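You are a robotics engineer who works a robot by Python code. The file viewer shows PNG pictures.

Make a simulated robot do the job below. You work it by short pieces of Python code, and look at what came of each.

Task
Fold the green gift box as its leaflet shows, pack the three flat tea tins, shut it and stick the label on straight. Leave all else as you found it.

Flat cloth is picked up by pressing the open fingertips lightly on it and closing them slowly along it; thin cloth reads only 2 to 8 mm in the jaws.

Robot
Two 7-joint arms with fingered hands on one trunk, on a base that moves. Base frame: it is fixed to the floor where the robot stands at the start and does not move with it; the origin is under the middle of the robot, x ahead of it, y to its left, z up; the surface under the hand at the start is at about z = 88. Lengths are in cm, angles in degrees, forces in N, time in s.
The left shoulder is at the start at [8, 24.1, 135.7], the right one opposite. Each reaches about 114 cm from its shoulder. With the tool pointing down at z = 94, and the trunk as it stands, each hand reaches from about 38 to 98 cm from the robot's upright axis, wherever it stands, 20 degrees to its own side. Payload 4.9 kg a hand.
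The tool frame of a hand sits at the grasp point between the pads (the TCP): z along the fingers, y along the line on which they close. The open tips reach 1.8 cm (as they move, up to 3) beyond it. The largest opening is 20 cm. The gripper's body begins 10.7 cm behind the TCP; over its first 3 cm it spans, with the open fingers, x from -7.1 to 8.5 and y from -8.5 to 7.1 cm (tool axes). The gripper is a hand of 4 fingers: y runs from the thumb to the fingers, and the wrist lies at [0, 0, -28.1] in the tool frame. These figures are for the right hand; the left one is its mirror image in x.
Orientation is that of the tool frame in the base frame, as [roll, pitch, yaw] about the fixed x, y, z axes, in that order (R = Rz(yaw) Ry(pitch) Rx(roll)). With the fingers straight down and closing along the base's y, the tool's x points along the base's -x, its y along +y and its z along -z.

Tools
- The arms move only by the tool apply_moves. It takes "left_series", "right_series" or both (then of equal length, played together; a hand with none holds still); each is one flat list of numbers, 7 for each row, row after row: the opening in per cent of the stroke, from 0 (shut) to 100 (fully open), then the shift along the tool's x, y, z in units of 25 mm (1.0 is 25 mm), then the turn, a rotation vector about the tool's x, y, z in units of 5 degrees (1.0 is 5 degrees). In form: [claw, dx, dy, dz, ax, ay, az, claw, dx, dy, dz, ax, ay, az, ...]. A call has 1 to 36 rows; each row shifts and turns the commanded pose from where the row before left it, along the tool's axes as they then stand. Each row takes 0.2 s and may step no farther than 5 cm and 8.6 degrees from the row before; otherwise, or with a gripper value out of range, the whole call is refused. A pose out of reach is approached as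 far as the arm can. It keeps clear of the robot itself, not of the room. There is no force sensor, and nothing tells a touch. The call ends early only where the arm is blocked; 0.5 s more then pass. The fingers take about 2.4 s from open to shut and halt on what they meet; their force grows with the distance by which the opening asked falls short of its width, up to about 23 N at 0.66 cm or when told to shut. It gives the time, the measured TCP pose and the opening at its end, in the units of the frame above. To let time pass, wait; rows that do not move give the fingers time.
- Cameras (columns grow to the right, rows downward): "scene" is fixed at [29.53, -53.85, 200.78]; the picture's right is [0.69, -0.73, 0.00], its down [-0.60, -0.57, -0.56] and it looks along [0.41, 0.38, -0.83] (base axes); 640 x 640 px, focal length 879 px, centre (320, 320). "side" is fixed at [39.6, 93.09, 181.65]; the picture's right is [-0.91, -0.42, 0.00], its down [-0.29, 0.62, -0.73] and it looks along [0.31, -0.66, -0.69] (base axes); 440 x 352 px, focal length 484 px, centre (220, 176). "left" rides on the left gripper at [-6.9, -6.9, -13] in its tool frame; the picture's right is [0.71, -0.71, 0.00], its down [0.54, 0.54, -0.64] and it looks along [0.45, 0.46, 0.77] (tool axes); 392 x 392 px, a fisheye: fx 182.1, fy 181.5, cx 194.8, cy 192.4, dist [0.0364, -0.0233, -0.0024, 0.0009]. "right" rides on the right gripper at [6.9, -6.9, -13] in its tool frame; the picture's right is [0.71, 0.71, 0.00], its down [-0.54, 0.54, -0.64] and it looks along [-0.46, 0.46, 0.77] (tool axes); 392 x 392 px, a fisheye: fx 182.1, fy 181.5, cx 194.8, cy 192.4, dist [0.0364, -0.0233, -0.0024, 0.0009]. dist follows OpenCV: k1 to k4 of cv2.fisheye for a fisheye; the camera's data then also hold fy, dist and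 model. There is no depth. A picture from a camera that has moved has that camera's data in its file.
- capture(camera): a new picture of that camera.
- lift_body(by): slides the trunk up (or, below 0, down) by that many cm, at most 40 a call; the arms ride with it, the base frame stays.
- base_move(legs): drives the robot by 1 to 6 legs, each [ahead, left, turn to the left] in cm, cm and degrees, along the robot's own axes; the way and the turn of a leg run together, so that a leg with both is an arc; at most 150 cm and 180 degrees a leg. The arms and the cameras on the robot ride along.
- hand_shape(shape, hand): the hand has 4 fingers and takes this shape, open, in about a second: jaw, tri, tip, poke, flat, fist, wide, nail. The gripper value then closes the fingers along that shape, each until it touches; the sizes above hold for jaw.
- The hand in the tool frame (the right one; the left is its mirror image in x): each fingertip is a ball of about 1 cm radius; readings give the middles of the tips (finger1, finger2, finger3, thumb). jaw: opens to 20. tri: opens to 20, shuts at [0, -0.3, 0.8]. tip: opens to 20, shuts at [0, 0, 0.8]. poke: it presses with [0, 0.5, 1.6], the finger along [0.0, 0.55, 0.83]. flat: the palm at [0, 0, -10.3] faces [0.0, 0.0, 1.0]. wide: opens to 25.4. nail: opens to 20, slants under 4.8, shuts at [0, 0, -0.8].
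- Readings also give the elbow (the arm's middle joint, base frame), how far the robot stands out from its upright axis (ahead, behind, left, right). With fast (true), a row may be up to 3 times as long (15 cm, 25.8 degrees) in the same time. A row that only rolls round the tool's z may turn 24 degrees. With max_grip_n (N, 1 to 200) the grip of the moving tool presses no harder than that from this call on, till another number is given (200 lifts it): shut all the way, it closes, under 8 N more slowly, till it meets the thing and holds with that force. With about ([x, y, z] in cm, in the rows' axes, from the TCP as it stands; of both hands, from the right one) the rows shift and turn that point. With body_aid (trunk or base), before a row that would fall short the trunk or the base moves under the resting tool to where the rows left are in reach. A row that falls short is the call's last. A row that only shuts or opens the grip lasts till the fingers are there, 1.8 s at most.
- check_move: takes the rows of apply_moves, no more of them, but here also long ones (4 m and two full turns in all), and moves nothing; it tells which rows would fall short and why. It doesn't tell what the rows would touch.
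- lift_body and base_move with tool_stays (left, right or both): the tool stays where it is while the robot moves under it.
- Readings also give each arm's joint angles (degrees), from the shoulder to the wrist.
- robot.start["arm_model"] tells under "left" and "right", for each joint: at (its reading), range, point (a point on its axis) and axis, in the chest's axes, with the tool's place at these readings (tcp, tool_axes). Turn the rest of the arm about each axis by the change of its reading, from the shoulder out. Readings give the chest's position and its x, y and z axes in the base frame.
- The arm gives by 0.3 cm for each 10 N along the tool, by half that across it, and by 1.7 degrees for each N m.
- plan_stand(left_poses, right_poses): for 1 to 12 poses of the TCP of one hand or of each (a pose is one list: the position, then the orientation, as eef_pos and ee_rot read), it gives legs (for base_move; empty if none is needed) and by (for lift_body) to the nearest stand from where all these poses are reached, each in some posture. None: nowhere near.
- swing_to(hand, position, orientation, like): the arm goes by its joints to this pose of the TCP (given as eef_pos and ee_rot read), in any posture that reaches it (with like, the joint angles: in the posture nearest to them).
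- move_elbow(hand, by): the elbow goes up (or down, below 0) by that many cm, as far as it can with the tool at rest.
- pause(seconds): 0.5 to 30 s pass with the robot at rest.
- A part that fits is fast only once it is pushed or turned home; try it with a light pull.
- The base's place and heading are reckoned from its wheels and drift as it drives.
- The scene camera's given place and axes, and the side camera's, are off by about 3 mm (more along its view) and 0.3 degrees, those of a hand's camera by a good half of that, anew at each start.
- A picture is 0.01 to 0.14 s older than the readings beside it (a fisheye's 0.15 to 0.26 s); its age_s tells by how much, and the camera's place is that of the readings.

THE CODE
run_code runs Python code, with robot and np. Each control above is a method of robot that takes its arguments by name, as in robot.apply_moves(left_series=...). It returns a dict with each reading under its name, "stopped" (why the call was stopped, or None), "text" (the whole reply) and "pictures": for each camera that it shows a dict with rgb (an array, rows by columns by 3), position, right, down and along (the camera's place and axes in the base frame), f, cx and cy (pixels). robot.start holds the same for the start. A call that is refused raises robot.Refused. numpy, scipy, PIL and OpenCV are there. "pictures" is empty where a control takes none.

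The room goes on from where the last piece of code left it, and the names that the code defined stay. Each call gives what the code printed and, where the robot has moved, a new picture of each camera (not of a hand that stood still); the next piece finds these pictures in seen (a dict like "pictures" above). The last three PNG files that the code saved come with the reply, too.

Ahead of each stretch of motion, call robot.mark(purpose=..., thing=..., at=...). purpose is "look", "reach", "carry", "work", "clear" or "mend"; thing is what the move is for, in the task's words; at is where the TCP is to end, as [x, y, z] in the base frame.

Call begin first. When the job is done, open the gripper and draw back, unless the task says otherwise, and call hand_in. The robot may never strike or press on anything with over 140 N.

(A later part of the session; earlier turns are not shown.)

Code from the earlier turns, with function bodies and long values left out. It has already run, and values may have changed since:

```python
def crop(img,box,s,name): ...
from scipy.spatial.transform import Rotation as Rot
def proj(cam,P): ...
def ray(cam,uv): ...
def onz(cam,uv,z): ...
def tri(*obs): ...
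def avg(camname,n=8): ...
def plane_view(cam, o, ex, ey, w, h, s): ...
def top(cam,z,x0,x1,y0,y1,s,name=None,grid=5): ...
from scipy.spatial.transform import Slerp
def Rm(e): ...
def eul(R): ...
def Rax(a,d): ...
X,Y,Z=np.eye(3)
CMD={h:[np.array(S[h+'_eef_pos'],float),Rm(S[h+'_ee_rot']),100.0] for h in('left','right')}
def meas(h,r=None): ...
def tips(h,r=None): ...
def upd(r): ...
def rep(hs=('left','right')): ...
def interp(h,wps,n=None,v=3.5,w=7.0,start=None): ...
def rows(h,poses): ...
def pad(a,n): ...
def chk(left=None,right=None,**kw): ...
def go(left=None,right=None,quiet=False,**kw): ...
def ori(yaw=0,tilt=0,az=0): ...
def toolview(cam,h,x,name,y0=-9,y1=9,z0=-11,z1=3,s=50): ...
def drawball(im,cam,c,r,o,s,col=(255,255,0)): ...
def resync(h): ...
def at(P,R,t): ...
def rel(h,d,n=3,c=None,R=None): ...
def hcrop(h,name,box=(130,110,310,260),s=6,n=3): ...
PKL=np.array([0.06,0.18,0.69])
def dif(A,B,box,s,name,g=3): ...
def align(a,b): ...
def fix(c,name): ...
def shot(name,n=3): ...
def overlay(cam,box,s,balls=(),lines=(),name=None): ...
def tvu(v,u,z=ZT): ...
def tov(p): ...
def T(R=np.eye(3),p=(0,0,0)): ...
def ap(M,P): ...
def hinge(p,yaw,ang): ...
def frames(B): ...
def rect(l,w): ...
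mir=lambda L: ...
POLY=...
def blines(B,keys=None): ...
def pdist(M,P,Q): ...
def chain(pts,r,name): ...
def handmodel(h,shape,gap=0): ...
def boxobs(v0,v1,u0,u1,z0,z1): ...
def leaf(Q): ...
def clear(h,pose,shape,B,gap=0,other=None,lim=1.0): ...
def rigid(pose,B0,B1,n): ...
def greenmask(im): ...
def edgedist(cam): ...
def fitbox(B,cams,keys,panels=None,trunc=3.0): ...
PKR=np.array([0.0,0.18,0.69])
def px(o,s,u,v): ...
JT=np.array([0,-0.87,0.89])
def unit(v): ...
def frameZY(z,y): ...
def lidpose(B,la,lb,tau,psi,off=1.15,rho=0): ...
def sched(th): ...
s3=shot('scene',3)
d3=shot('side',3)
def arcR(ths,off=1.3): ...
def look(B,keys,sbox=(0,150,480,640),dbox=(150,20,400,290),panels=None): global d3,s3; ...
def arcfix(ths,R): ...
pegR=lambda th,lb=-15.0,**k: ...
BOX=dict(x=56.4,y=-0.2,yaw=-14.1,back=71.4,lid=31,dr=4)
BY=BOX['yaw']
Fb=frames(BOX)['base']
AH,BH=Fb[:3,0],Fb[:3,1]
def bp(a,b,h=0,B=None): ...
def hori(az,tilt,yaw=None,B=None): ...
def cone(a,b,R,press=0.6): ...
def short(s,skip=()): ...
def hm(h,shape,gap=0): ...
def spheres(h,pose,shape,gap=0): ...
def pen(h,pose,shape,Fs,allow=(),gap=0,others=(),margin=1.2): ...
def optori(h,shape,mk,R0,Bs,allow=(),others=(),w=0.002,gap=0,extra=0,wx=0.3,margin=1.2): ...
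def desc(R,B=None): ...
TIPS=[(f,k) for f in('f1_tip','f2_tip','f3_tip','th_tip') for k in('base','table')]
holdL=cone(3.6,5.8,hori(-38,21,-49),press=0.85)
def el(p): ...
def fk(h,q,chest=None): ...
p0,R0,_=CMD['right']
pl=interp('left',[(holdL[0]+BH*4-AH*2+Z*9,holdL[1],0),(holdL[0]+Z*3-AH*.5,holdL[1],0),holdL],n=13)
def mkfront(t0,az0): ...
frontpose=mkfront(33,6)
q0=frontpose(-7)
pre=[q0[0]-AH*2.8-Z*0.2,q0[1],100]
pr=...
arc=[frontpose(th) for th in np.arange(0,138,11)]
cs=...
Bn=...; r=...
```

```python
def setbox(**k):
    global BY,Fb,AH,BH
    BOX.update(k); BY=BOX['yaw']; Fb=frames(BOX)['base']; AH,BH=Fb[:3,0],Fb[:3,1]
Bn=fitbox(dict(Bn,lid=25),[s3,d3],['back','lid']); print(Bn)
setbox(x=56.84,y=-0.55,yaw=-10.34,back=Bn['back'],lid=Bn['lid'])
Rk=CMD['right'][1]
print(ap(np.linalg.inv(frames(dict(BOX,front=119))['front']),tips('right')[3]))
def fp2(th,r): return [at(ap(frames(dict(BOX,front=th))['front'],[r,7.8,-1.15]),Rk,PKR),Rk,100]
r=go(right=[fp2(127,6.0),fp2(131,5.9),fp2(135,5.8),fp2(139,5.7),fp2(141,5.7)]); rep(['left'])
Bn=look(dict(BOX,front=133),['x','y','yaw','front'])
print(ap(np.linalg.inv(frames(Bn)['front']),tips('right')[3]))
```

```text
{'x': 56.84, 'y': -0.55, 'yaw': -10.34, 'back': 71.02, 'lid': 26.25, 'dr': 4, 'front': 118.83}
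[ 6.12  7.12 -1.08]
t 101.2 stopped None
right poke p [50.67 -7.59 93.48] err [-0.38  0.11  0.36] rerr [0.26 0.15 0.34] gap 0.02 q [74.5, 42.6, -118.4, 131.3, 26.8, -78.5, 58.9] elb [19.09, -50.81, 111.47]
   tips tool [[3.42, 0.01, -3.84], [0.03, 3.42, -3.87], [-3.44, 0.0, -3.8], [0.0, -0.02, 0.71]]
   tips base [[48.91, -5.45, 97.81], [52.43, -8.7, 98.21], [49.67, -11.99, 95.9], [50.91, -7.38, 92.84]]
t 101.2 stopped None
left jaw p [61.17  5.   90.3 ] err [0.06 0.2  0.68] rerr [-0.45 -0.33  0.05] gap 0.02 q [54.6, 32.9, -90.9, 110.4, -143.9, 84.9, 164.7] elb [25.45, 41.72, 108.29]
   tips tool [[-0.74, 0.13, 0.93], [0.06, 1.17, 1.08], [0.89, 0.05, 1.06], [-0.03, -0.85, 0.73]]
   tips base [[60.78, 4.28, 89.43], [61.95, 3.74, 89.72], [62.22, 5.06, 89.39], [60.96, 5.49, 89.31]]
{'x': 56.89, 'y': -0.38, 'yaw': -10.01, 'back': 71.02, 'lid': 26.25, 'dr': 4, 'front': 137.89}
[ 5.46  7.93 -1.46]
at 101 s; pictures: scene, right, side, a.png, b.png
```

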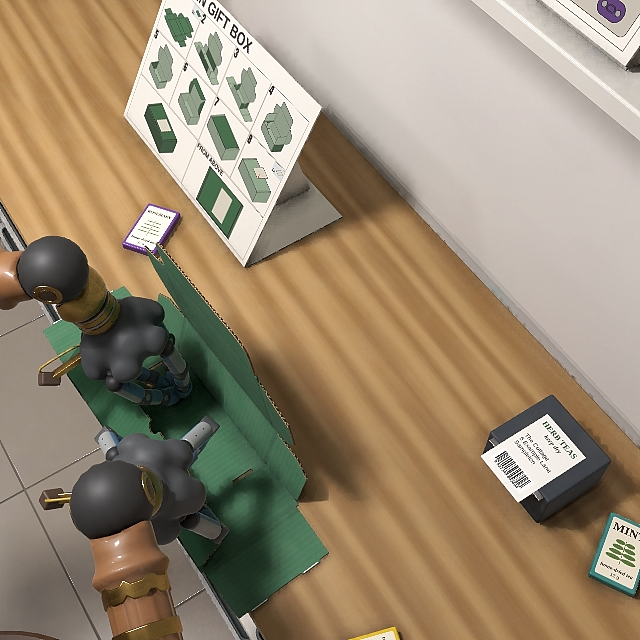

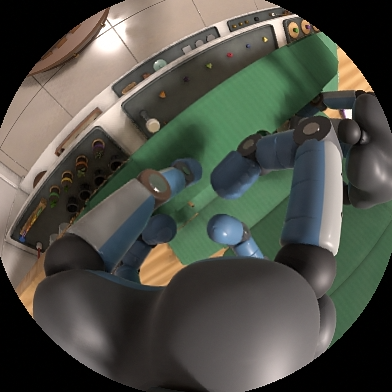

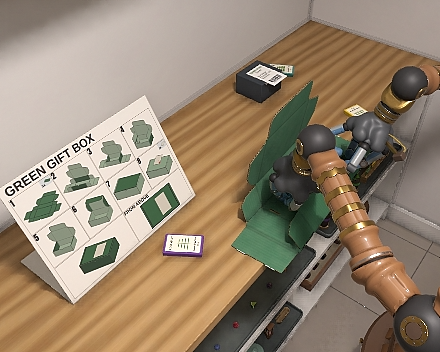

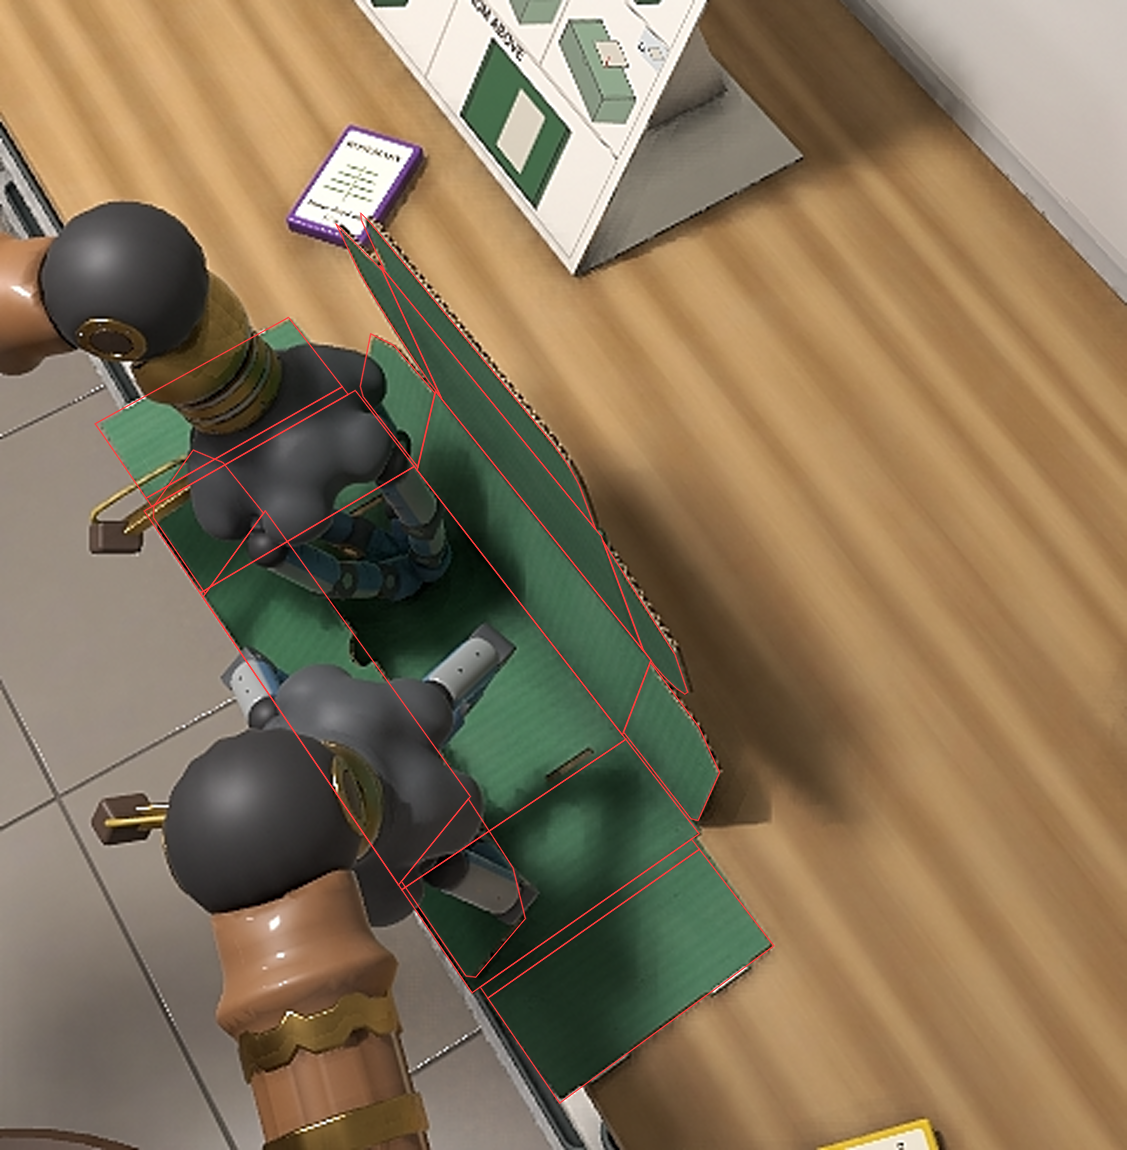

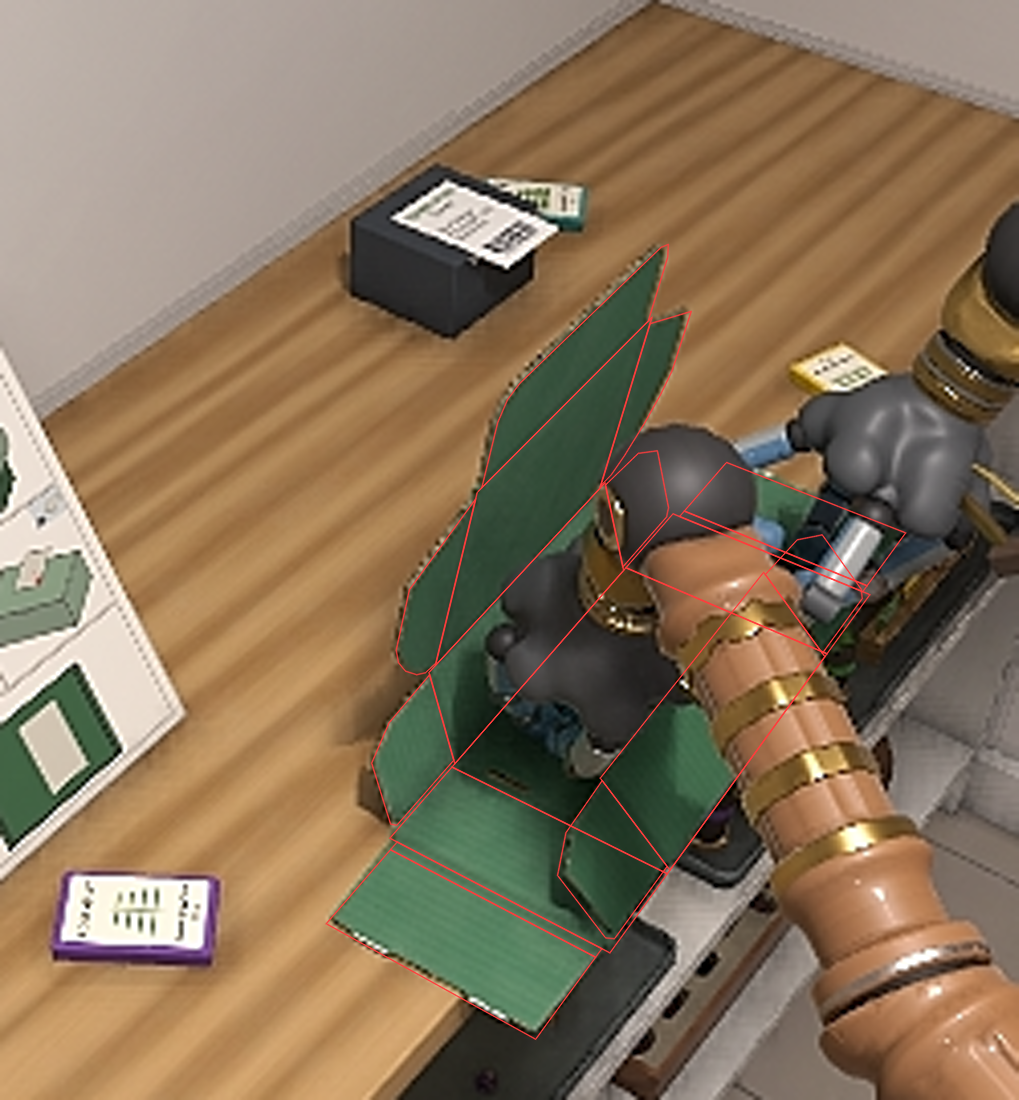

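```python
print(BOX)
rep()
```

```text
crop (img, box, s, name)
proj (cam, P)
ray (cam, uv)
onz (cam, uv, z)
tri (*obs)
avg (camname, n=8)
plane_view (cam, o, ex, ey, w, h, s)
top (cam, z, x0, x1, y0, y1, s, name=None, grid=5)
Rm (e)
eul (R)
Rax (a, d)
meas (h, r=None)
tips (h, r=None)
upd (r)
rep (hs=('left', 'right'))
interp (h, wps, n=None, v=3.5, w=7.0, start=None)
rows (h, poses)
pad (a, n)
chk (left=None, right=None, **kw)
go (left=None, right=None, quiet=False, **kw)
ori (yaw=0, tilt=0, az=0)
toolview (cam, h, x, name, y0=-9, y1=9, z0=-11, z1=3, s=50)
drawball (im, cam, c, r, o, s, col=(255, 255, 0))
resync (h)
at (P, R, t)
rel (h, d, n=3, c=None, R=None)
hcrop (h, name, box=(130, 110, 310, 260), s=6, n=3)
dif (A, B, box, s, name, g=3)
align (a, b)
fix (c, name)
shot (name, n=3)
overlay (cam, box, s, balls=(), lines=(), name=None)
tvu (v, u, z=88.0)
tov (p)
T (R=array([[1., 0., 0.],
       [0., 1., 0.],
       [0., 0., 1.]]), p=(0, 0, 0))
ap (M, P)
hinge (p, yaw, ang)
frames (B)
rect (l, w)
mir (L)
blines (B, keys=None)
pdist (M, P, Q)
chain (pts, r, name)
handmodel (h, shape, gap=0)
boxobs (v0, v1, u0, u1, z0, z1)
leaf (Q)
rigid (pose, B0, B1, n)
greenmask (im)
edgedist (cam)
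fitbox (B, cams, keys, panels=None, trunc=3.0)
px (o, s, u, v)
_d1 (Q)
_d2 (Q)
unit (v)
frameZY (z, y)
lidpose (B, la, lb, tau, psi, off=1.15, rho=0)
sched (th)
arcR (ths, off=1.3)
look (B, keys, sbox=(0, 150, 480, 640), dbox=(150, 20, 400, 290), panels=None)
arcfix (ths, R)
pegR (th, lb=-15.0, **k)
_peg (th, la=9.6, lb=-15.3, off=1.25)
bp (a, b, h=0, B=None)
hori (az, tilt, yaw=None, B=None)
cone (a, b, R, press=0.6)
short (s, skip=())
frontpose (th, b=-7.8)
hm (h, shape, gap=0)
spheres (h, pose, shape, gap=0)
pen (h, pose, shape, Fs, allow=(), gap=0, others=(), margin=1.2)
optori (h, shape, mk, R0, Bs, allow=(), others=(), w=0.002, gap=0, extra=0, wx=0.3, margin=1.2)
desc (R, B=None)
el (p)
fk (h, q, chest=None)
mkfront (t0, az0)
fp (th, b=-7.8)
setbox (**k)
fp2 (th, r)
{'x': 56.84, 'y': -0.55, 'yaw': -10.34, 'back': 71.02, 'lid': 26.25, 'dr': 4}
t 101.2 stopped None
left jaw p [61.17  5.   90.3 ] err [0.06 0.2  0.68] rerr [-0.45 -0.33  0.05] gap 0.02 q [54.6, 32.9, -90.9, 110.4, -143.9, 84.9, 164.7] elb [25.45, 41.72, 108.29]
   tips tool [[-0.74, 0.13, 0.93], [0.06, 1.17, 1.08], [0.89, 0.05, 1.06], [-0.03, -0.85, 0.73]]
   tips base [[60.78, 4.28, 89.43], [61.95, 3.74, 89.72], [62.22, 5.06, 89.39], [60.96, 5.49, 89.31]]
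right poke p [50.67 -7.59 93.48] err [-0.38  0.11  0.36] rerr [0.26 0.15 0.34] gap 0.02 q [74.5, 42.6, -118.4, 131.3, 26.8, -78.5, 58.9] elb [19.09, -50.81, 111.47]
   tips tool [[3.42, 0.01, -3.84], [0.03, 3.42, -3.87], [-3.44, 0.0, -3.8], [0.0, -0.02, 0.71]]
   tips base [[48.91, -5.45, 97.81], [52.43, -8.7, 98.21], [49.67, -11.99, 95.9], [50.91, -7.38, 92.84]]
at 101 s; pictures: none, as the robot has not moved
```

```python
s3=shot('scene'); d3=shot('side')
B=dict(BOX); B['front']=136
overlay(s3,(0,150,480,640),2,lines=blines(B),name='a.png')
overlay(d3,(150,20,400,290),4,lines=blines(B),name='b.png')
crop(s3['rgb'],(0,0,640,640),1.5,'c.png')
```

```text
at 101 s; pictures: a.png, b.png, c.png
```

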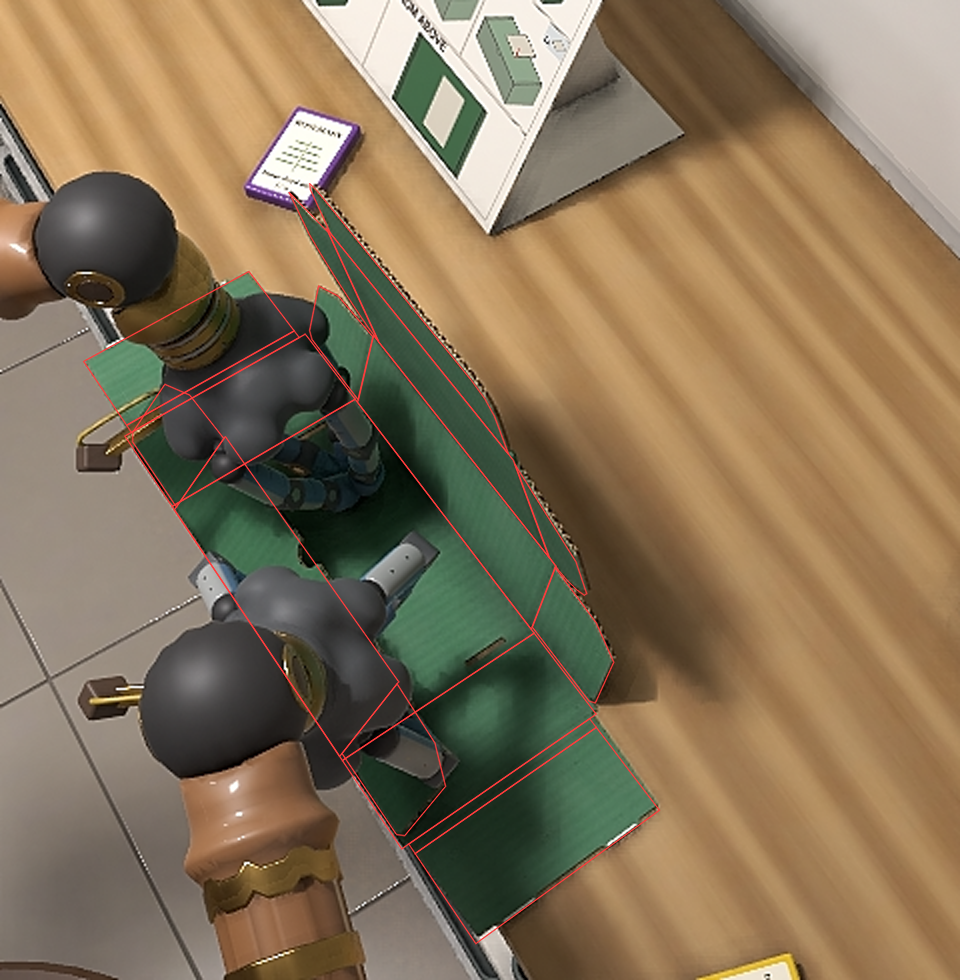

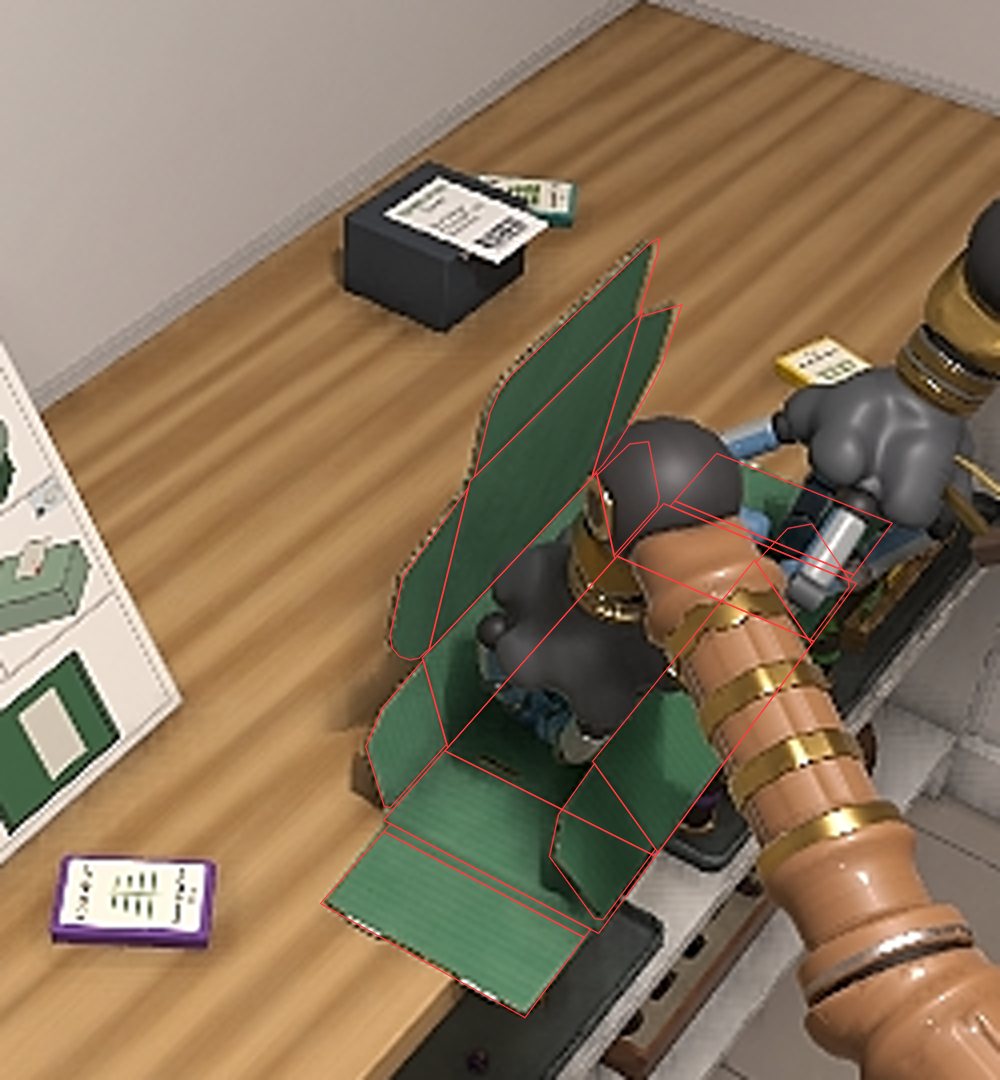

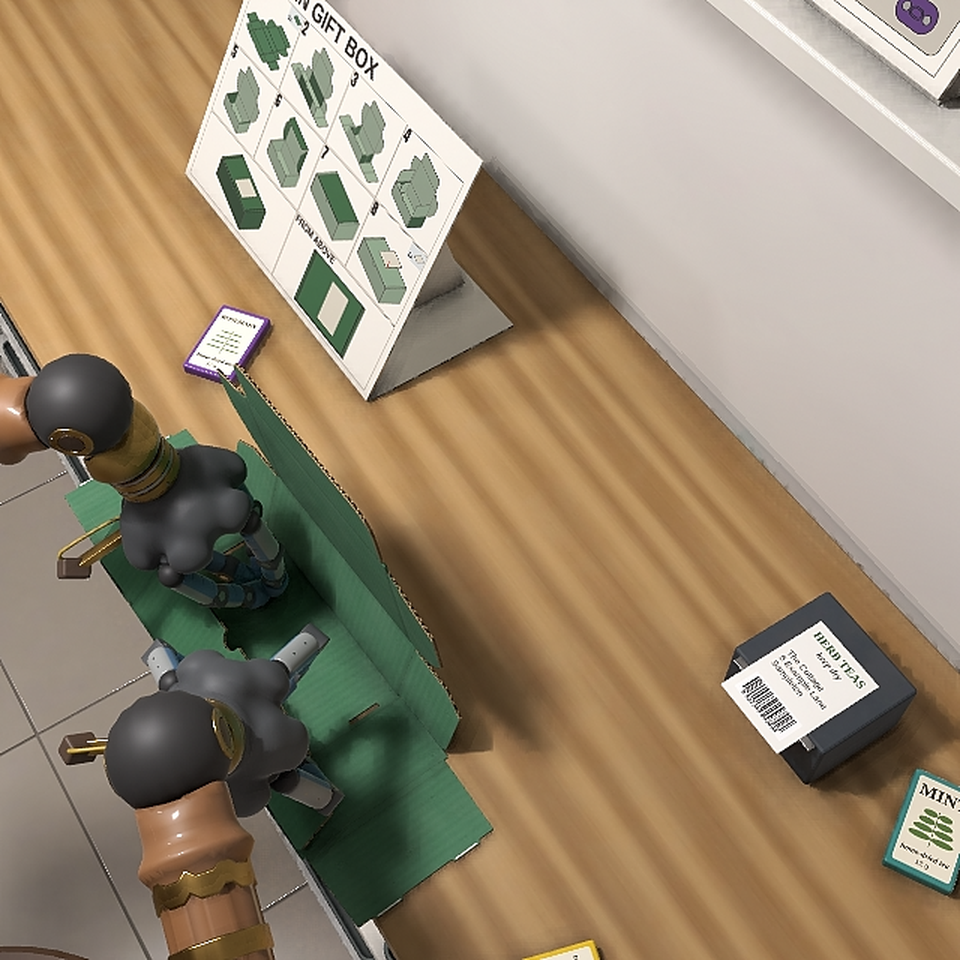

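```python
s8=shot('scene',8)
crop(s8['rgb'],(120,0,330,270),5,'c.png')
print(robot.start['arm_model']['left']['range'], robot.start['arm_model']['right']['range'])
print(TIPS, PKR, PKL, JT)
```

```text
[[-107.0, 107.0], [-66.0, 124.0], [-147.0, 147.0], [2.0, 147.0], [-164.0, 164.0], [-115.0, 115.0], [-172.0, 172.0]] [[-107.0, 107.0], [-66.0, 124.0], [-147.0, 147.0], [2.0, 147.0], [-164.0, 164.0], [-115.0, 115.0], [-172.0, 172.0]]
[('f1_tip', 'base'), ('f1_tip', 'table'), ('f2_tip', 'base'), ('f2_tip', 'table'), ('f3_tip', 'base'), ('f3_tip', 'table'), ('th_tip', 'base'), ('th_tip', 'table')] [0.   0.18 0.69] [0.06 0.18 0.69] [ 0.   -0.87  0.89]
at 101 s; pictures: c.png
```

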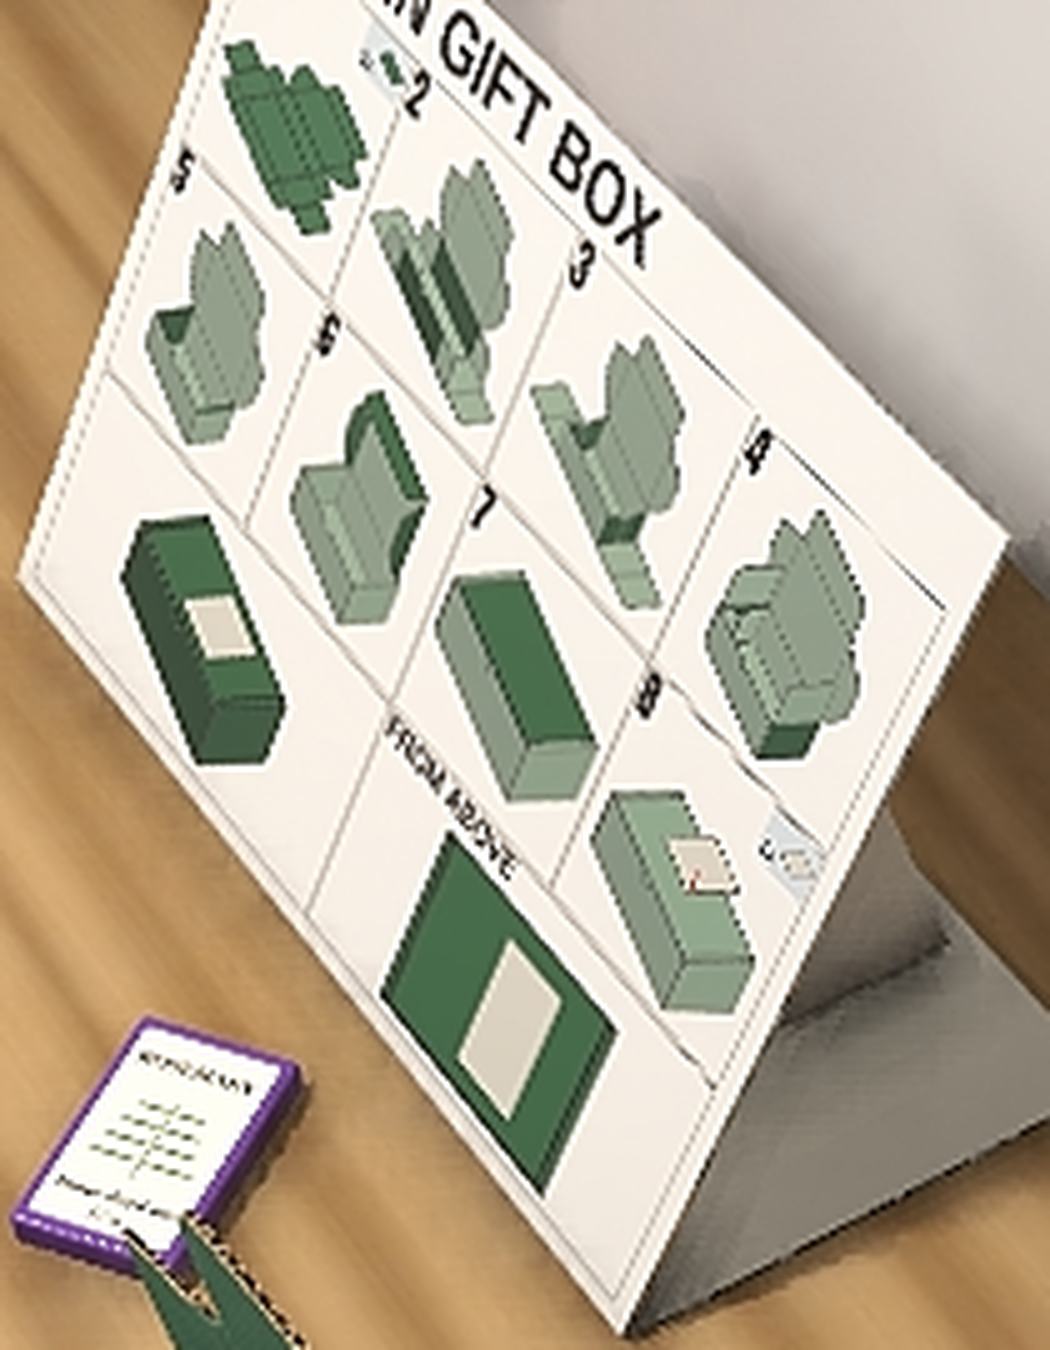

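```python
print(desc(Rk), desc(CMD['right'][1]), desc(CMD['left'][1]))
def LH(): return ('left',CMD['left'],'jaw',0)
def earpt(B,k,r,hh,off=1.15):
    sg=np.sign(POLY[k][1][1]); return ap(frames(B)[k],[r,sg*hh,-off])
setbox(front=70)
# nominal sweep of the front right ear
def efr_pose(e,fw,r=5.2,hh=4.3,off=1.15):
    B=dict(BOX,front=fw,efr=e); az=np.interp(e,[0,60,135],[50,70,95]); R=hori(az,np.interp(e,[0,135],[30,28]),np.interp(e,[0,135],[35,80]))
    return [at(earpt(B,'efr',r,hh,off),R,PKR),R,100],B
for e,fw in[(0,70),(20,80),(45,80),(70,75),(90,70),(110,64),(135,58)]:
    P,B=efr_pose(e,fw); print(e,P[0].round(1),'|',clear('right',P,'poke',B,other=LH()))
wp=[]
for th in(120,100,80,64):
    s=(136-th)/(136-64); R=Slerp([0,1],Rot.from_matrix([Rk,hori(50,30,35)]))(s*0.7).as_matrix()
    P=[at(ap(frames(dict(BOX,front=th))['front'],[6.0,7.8+(1.5 if th<70 else 0),-1.15]),R,PKR),R,100]; wp.append(P)
    print(th,P[0].round(1),clear('right',P,'poke',dict(BOX,front=max(th,70)),other=LH()))
wp.append(efr_pose(0,62,off=1.6)[0])
path=interp('right',wp,v=2.2)
print(len(path)); _=chk(right=path)
```

```text
[48. 28. 13.] [48. 28. 13.] [-42.  21. -53.]
0 [ 43.3 -15.5  92.3] | th/efr:0.7 th_tip/efr:-0.0
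20 [ 45.8 -16.   93. ] | th_tip/efr:-0.0
45 [ 48.1 -15.7  93.3] | th_tip/efr:-0.0
70 [ 49.6 -14.3  93.9] | th_tip/efr:-0.0
90 [ 50.1 -12.7  94.4] | th_tip/efr:-0.0
110 [ 49.9 -10.8  94.8] | th_tip/efr:-0.0
135 [49.1 -8.5 94.7] | th_tip/efr:-0.0
120 [49.4 -7.4 94.4] th_tip/front:-0.0 f3/efr:0.4
100 [47.3 -7.  94.7] th_tip/front:-0.0 f3/efr:-0.1 f3_tip/efr:0.5
80 [45.3 -6.7 94.3] f3_tip/front:0.8 th_tip/front:-0.0 f3/efr:-0.4 f3_tip/efr:0.0
64 [43.5 -7.9 93.5] th_tip/front:0.6 f3/efr:-0.7 f3_tip/efr:-0.3
10
every row is in reach
right fingertips at the last pose, as now bent (base frame): [[39.3, -13.7, 95.5], [43.5, -15.6, 96.8], [42.4, -19.8, 94.6], [42.6, -15.2, 91.1]]
at 101 s; pictures: scene, side
```

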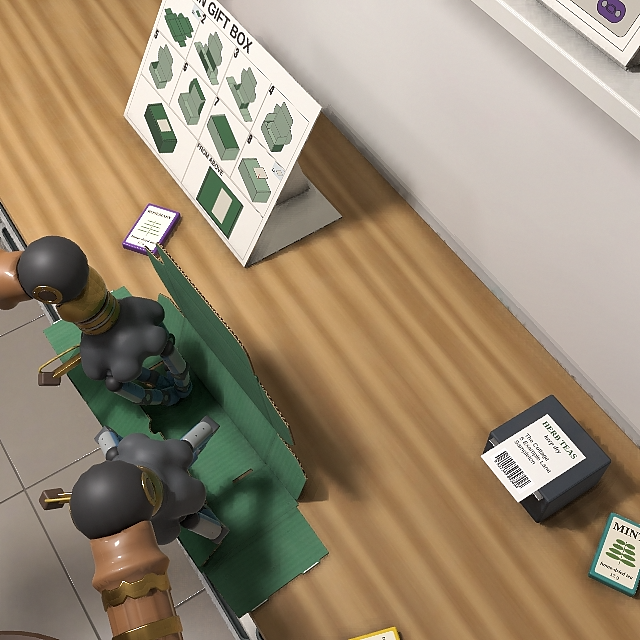

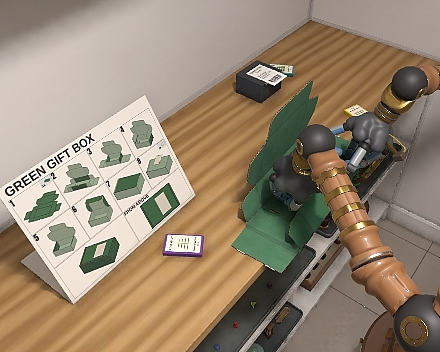

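```python
def scan(h,path,shape,B,other=None,skip=(),lim=0.6,gap=0):
    bad=False
    for i,P in enumerate(path):
        Bi=B[i] if isinstance(B,list) else B
        s=short(clear(h,P,shape,Bi,gap=gap if gap is not None else P[2]*0.2,other=other,lim=lim),skip)
        if s: print(i,P[0].round(1),s); bad=True
    return bad
def efr_pose(e,fw,r=5.2,hh=4.6,off=1.15):
    B=dict(BOX,front=fw,efr=e); az=np.interp(e,[0,60,135],[45,68,95]); R=hori(az,np.interp(e,[0,135],[30,28]),np.interp(e,[0,135],[25,80]))
    return [at(earpt(B,'efr',r,hh,off),R,PKR),R,100],B
wp=[]
for th,r,b in((120,6.3,7.8),(100,6.6,7.8),(80,6.7,8.0),(62,6.7,10.5)):
    s=(136-th)/(136-62); R=Slerp([0,1],Rot.from_matrix([Rk,hori(42,26,8)]))(s).as_matrix()
    P=[at(ap(frames(dict(BOX,front=th))['front'],[r,b,-1.15]),R,PKR),R,100]; wp.append(P)
    print(th,P[0].round(1),clear('right',P,'poke',dict(BOX,front=max(th,70)),other=LH()))
wp.append(efr_pose(0,62,off=1.6)[0])
path=interp('right',wp,v=2.2)
scan('right',path[-5:],'poke',BOX,LH())
r=chk(right=path)
if 'every row' in r['text']:
    robot.mark(purpose='work',thing='front wall of the gift box',at=list(CMD['right'][0])); upd(robot.pause(seconds=3))
    robot.mark(purpose='reach',thing='front right ear of the gift box',at=list(path[-1][0]))
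    go(right=path); Bn=look(BOX,['x','y','yaw','front','back','lid'])
```

```text
120 [49.5 -7.4 94.7] th_tip/front:-0.0 f3/efr:0.8
100 [47.4 -7.  95.3] th_tip/front:-0.0 f3/efr:0.7
80 [45.1 -6.8 95.1] th_tip/front:-0.0 f3/efr:0.5
62 [42.8 -8.9 94. ] th_tip/front:0.9
every row is in reach
right fingertips at the last pose, as now bent (base frame): [[39.6, -13.3, 95.9], [43.4, -15.9, 97.0], [41.6, -19.8, 94.7], [42.4, -15.2, 91.3]]
t 106.7 stopped None
right poke p [ 41.99 -15.54  91.92] err [-0.28 -0.31 -0.  ] rerr [0.19 0.25 0.07] gap 0.02 q [86.1, 60.2, -138.2, 140.7, 17.4, -64.2, 58.5] elb [13.48, -61.05, 120.91]
   tips tool [[3.42, 0.01, -3.84], [0.03, 3.42, -3.87], [-3.44, 0.0, -3.8], [0.0, 0.02, 0.85]]
   tips base [[39.44, -13.43, 95.85], [43.37, -16.01, 96.88], [41.44, -19.87, 94.61], [42.35, -15.29, 91.19]]
{'x': 56.28, 'y': -0.35, 'yaw': -9.0, 'back': 63.98, 'lid': 32.98, 'dr': 4, 'front': 84.58}
at 107 s; pictures: scene, right, side, a.png, b.png
```

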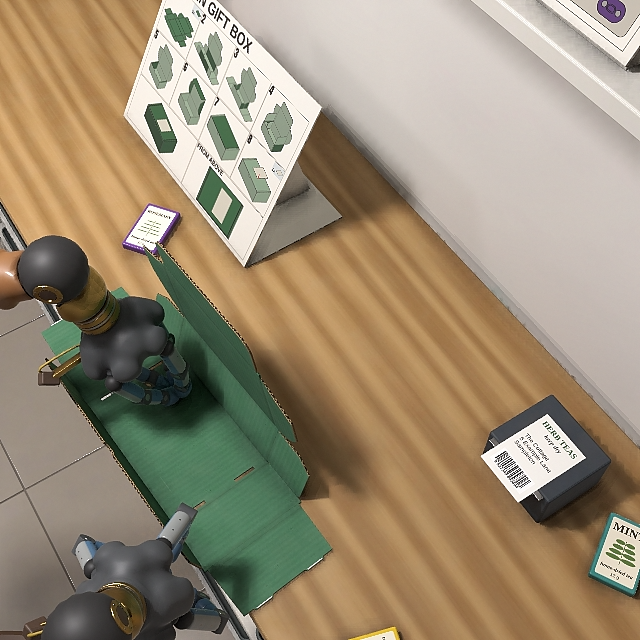

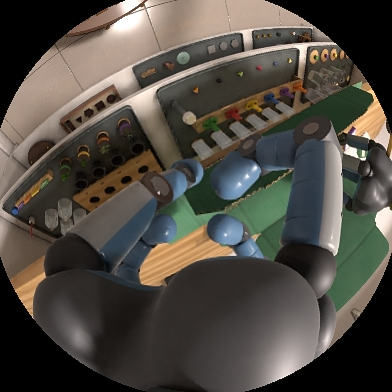

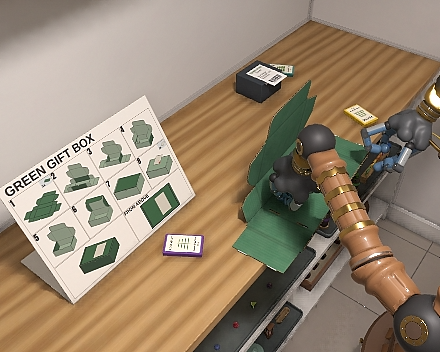

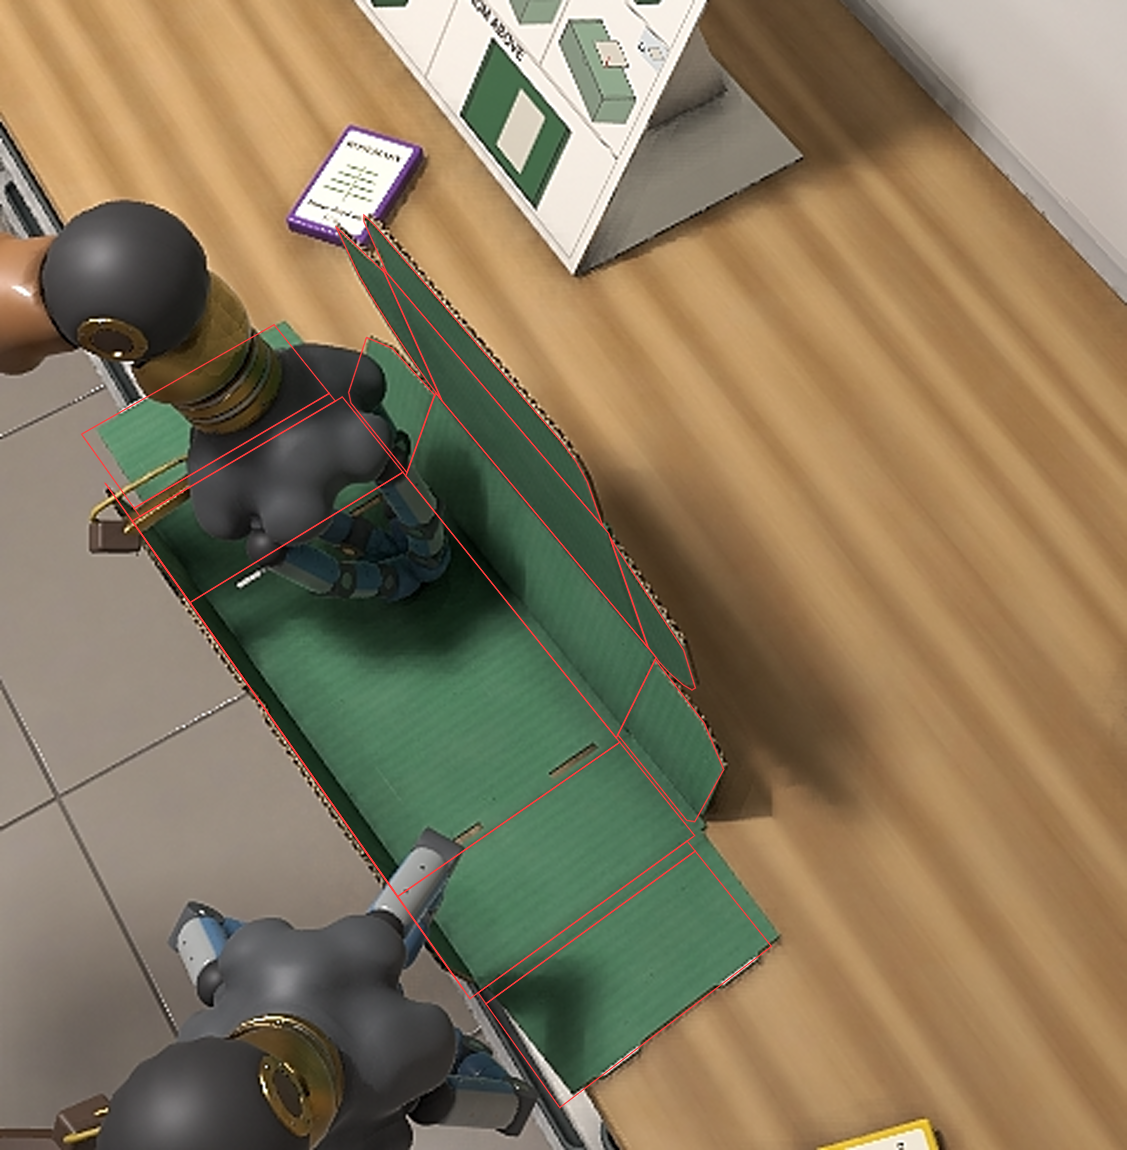

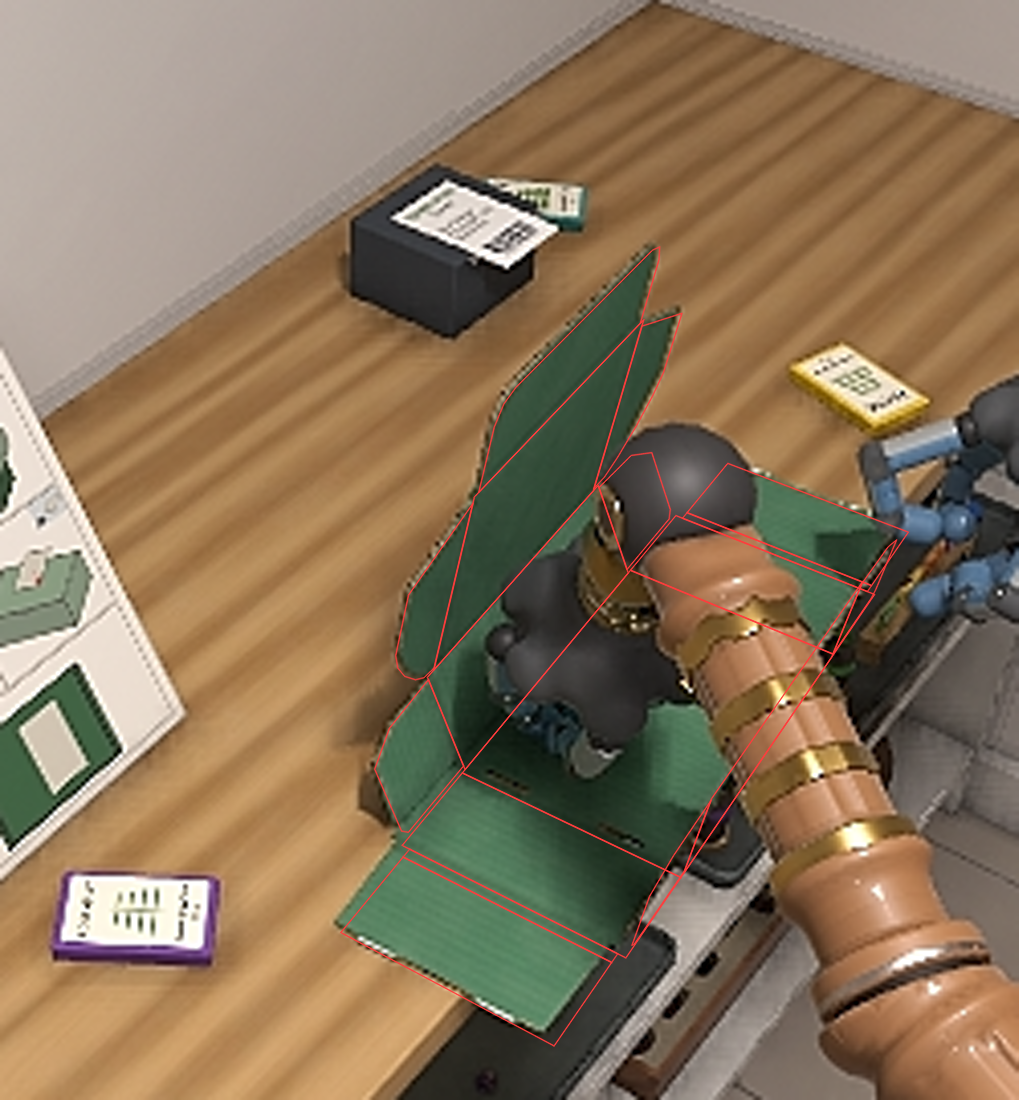

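```python
def show(B,sbox=(0,150,480,640),dbox=(150,20,400,290),balls=()):
    overlay(s3,sbox,1150/max(sbox[2]-sbox[0],sbox[3]-sbox[1]),lines=blines(B),balls=balls,name='a.png')
    overlay(d3,dbox,1100/max(dbox[2]-dbox[0],dbox[3]-dbox[1]),lines=blines(B),balls=balls,name='b.png')
B1=fitbox(dict(BOX,x=56.9,yaw=-9.3),[s3,d3],['x','y','yaw'],['il','ir','sl','sr'],trunc=1.5); print(B1)
for f0 in(66,72,78):
    B2=fitbox(dict(B1,front=f0),[s3,d3],['front'],['front','efl','efr'],trunc=1.0); print(B2['front'])
B2=fitbox(B2,[s3,d3],['back'],['ebl','ebr'],trunc=1.5)
B2=fitbox(B2,[s3,d3],['lid'],['tuck','dl','dr'],trunc=1.5); print(B2)
show(B2)
c=hcrop('right','c.png',box=(0,0,392,392),s=2.5)
overlay(c,(100,60,392,330),4,lines=blines(B2,['front','efr','sr','ir']),name='c.png');
```

```text
{'x': 57.06, 'y': -0.42, 'yaw': -8.85, 'back': 71.02, 'lid': 26.25, 'dr': 4, 'front': 70}
78.51
78.51
78.51
{'x': 57.06, 'y': -0.42, 'yaw': -8.85, 'back': 72.72, 'lid': 23.93, 'dr': 4, 'front': 78.51}
at 107 s; pictures: a.png, b.png, c.png
```

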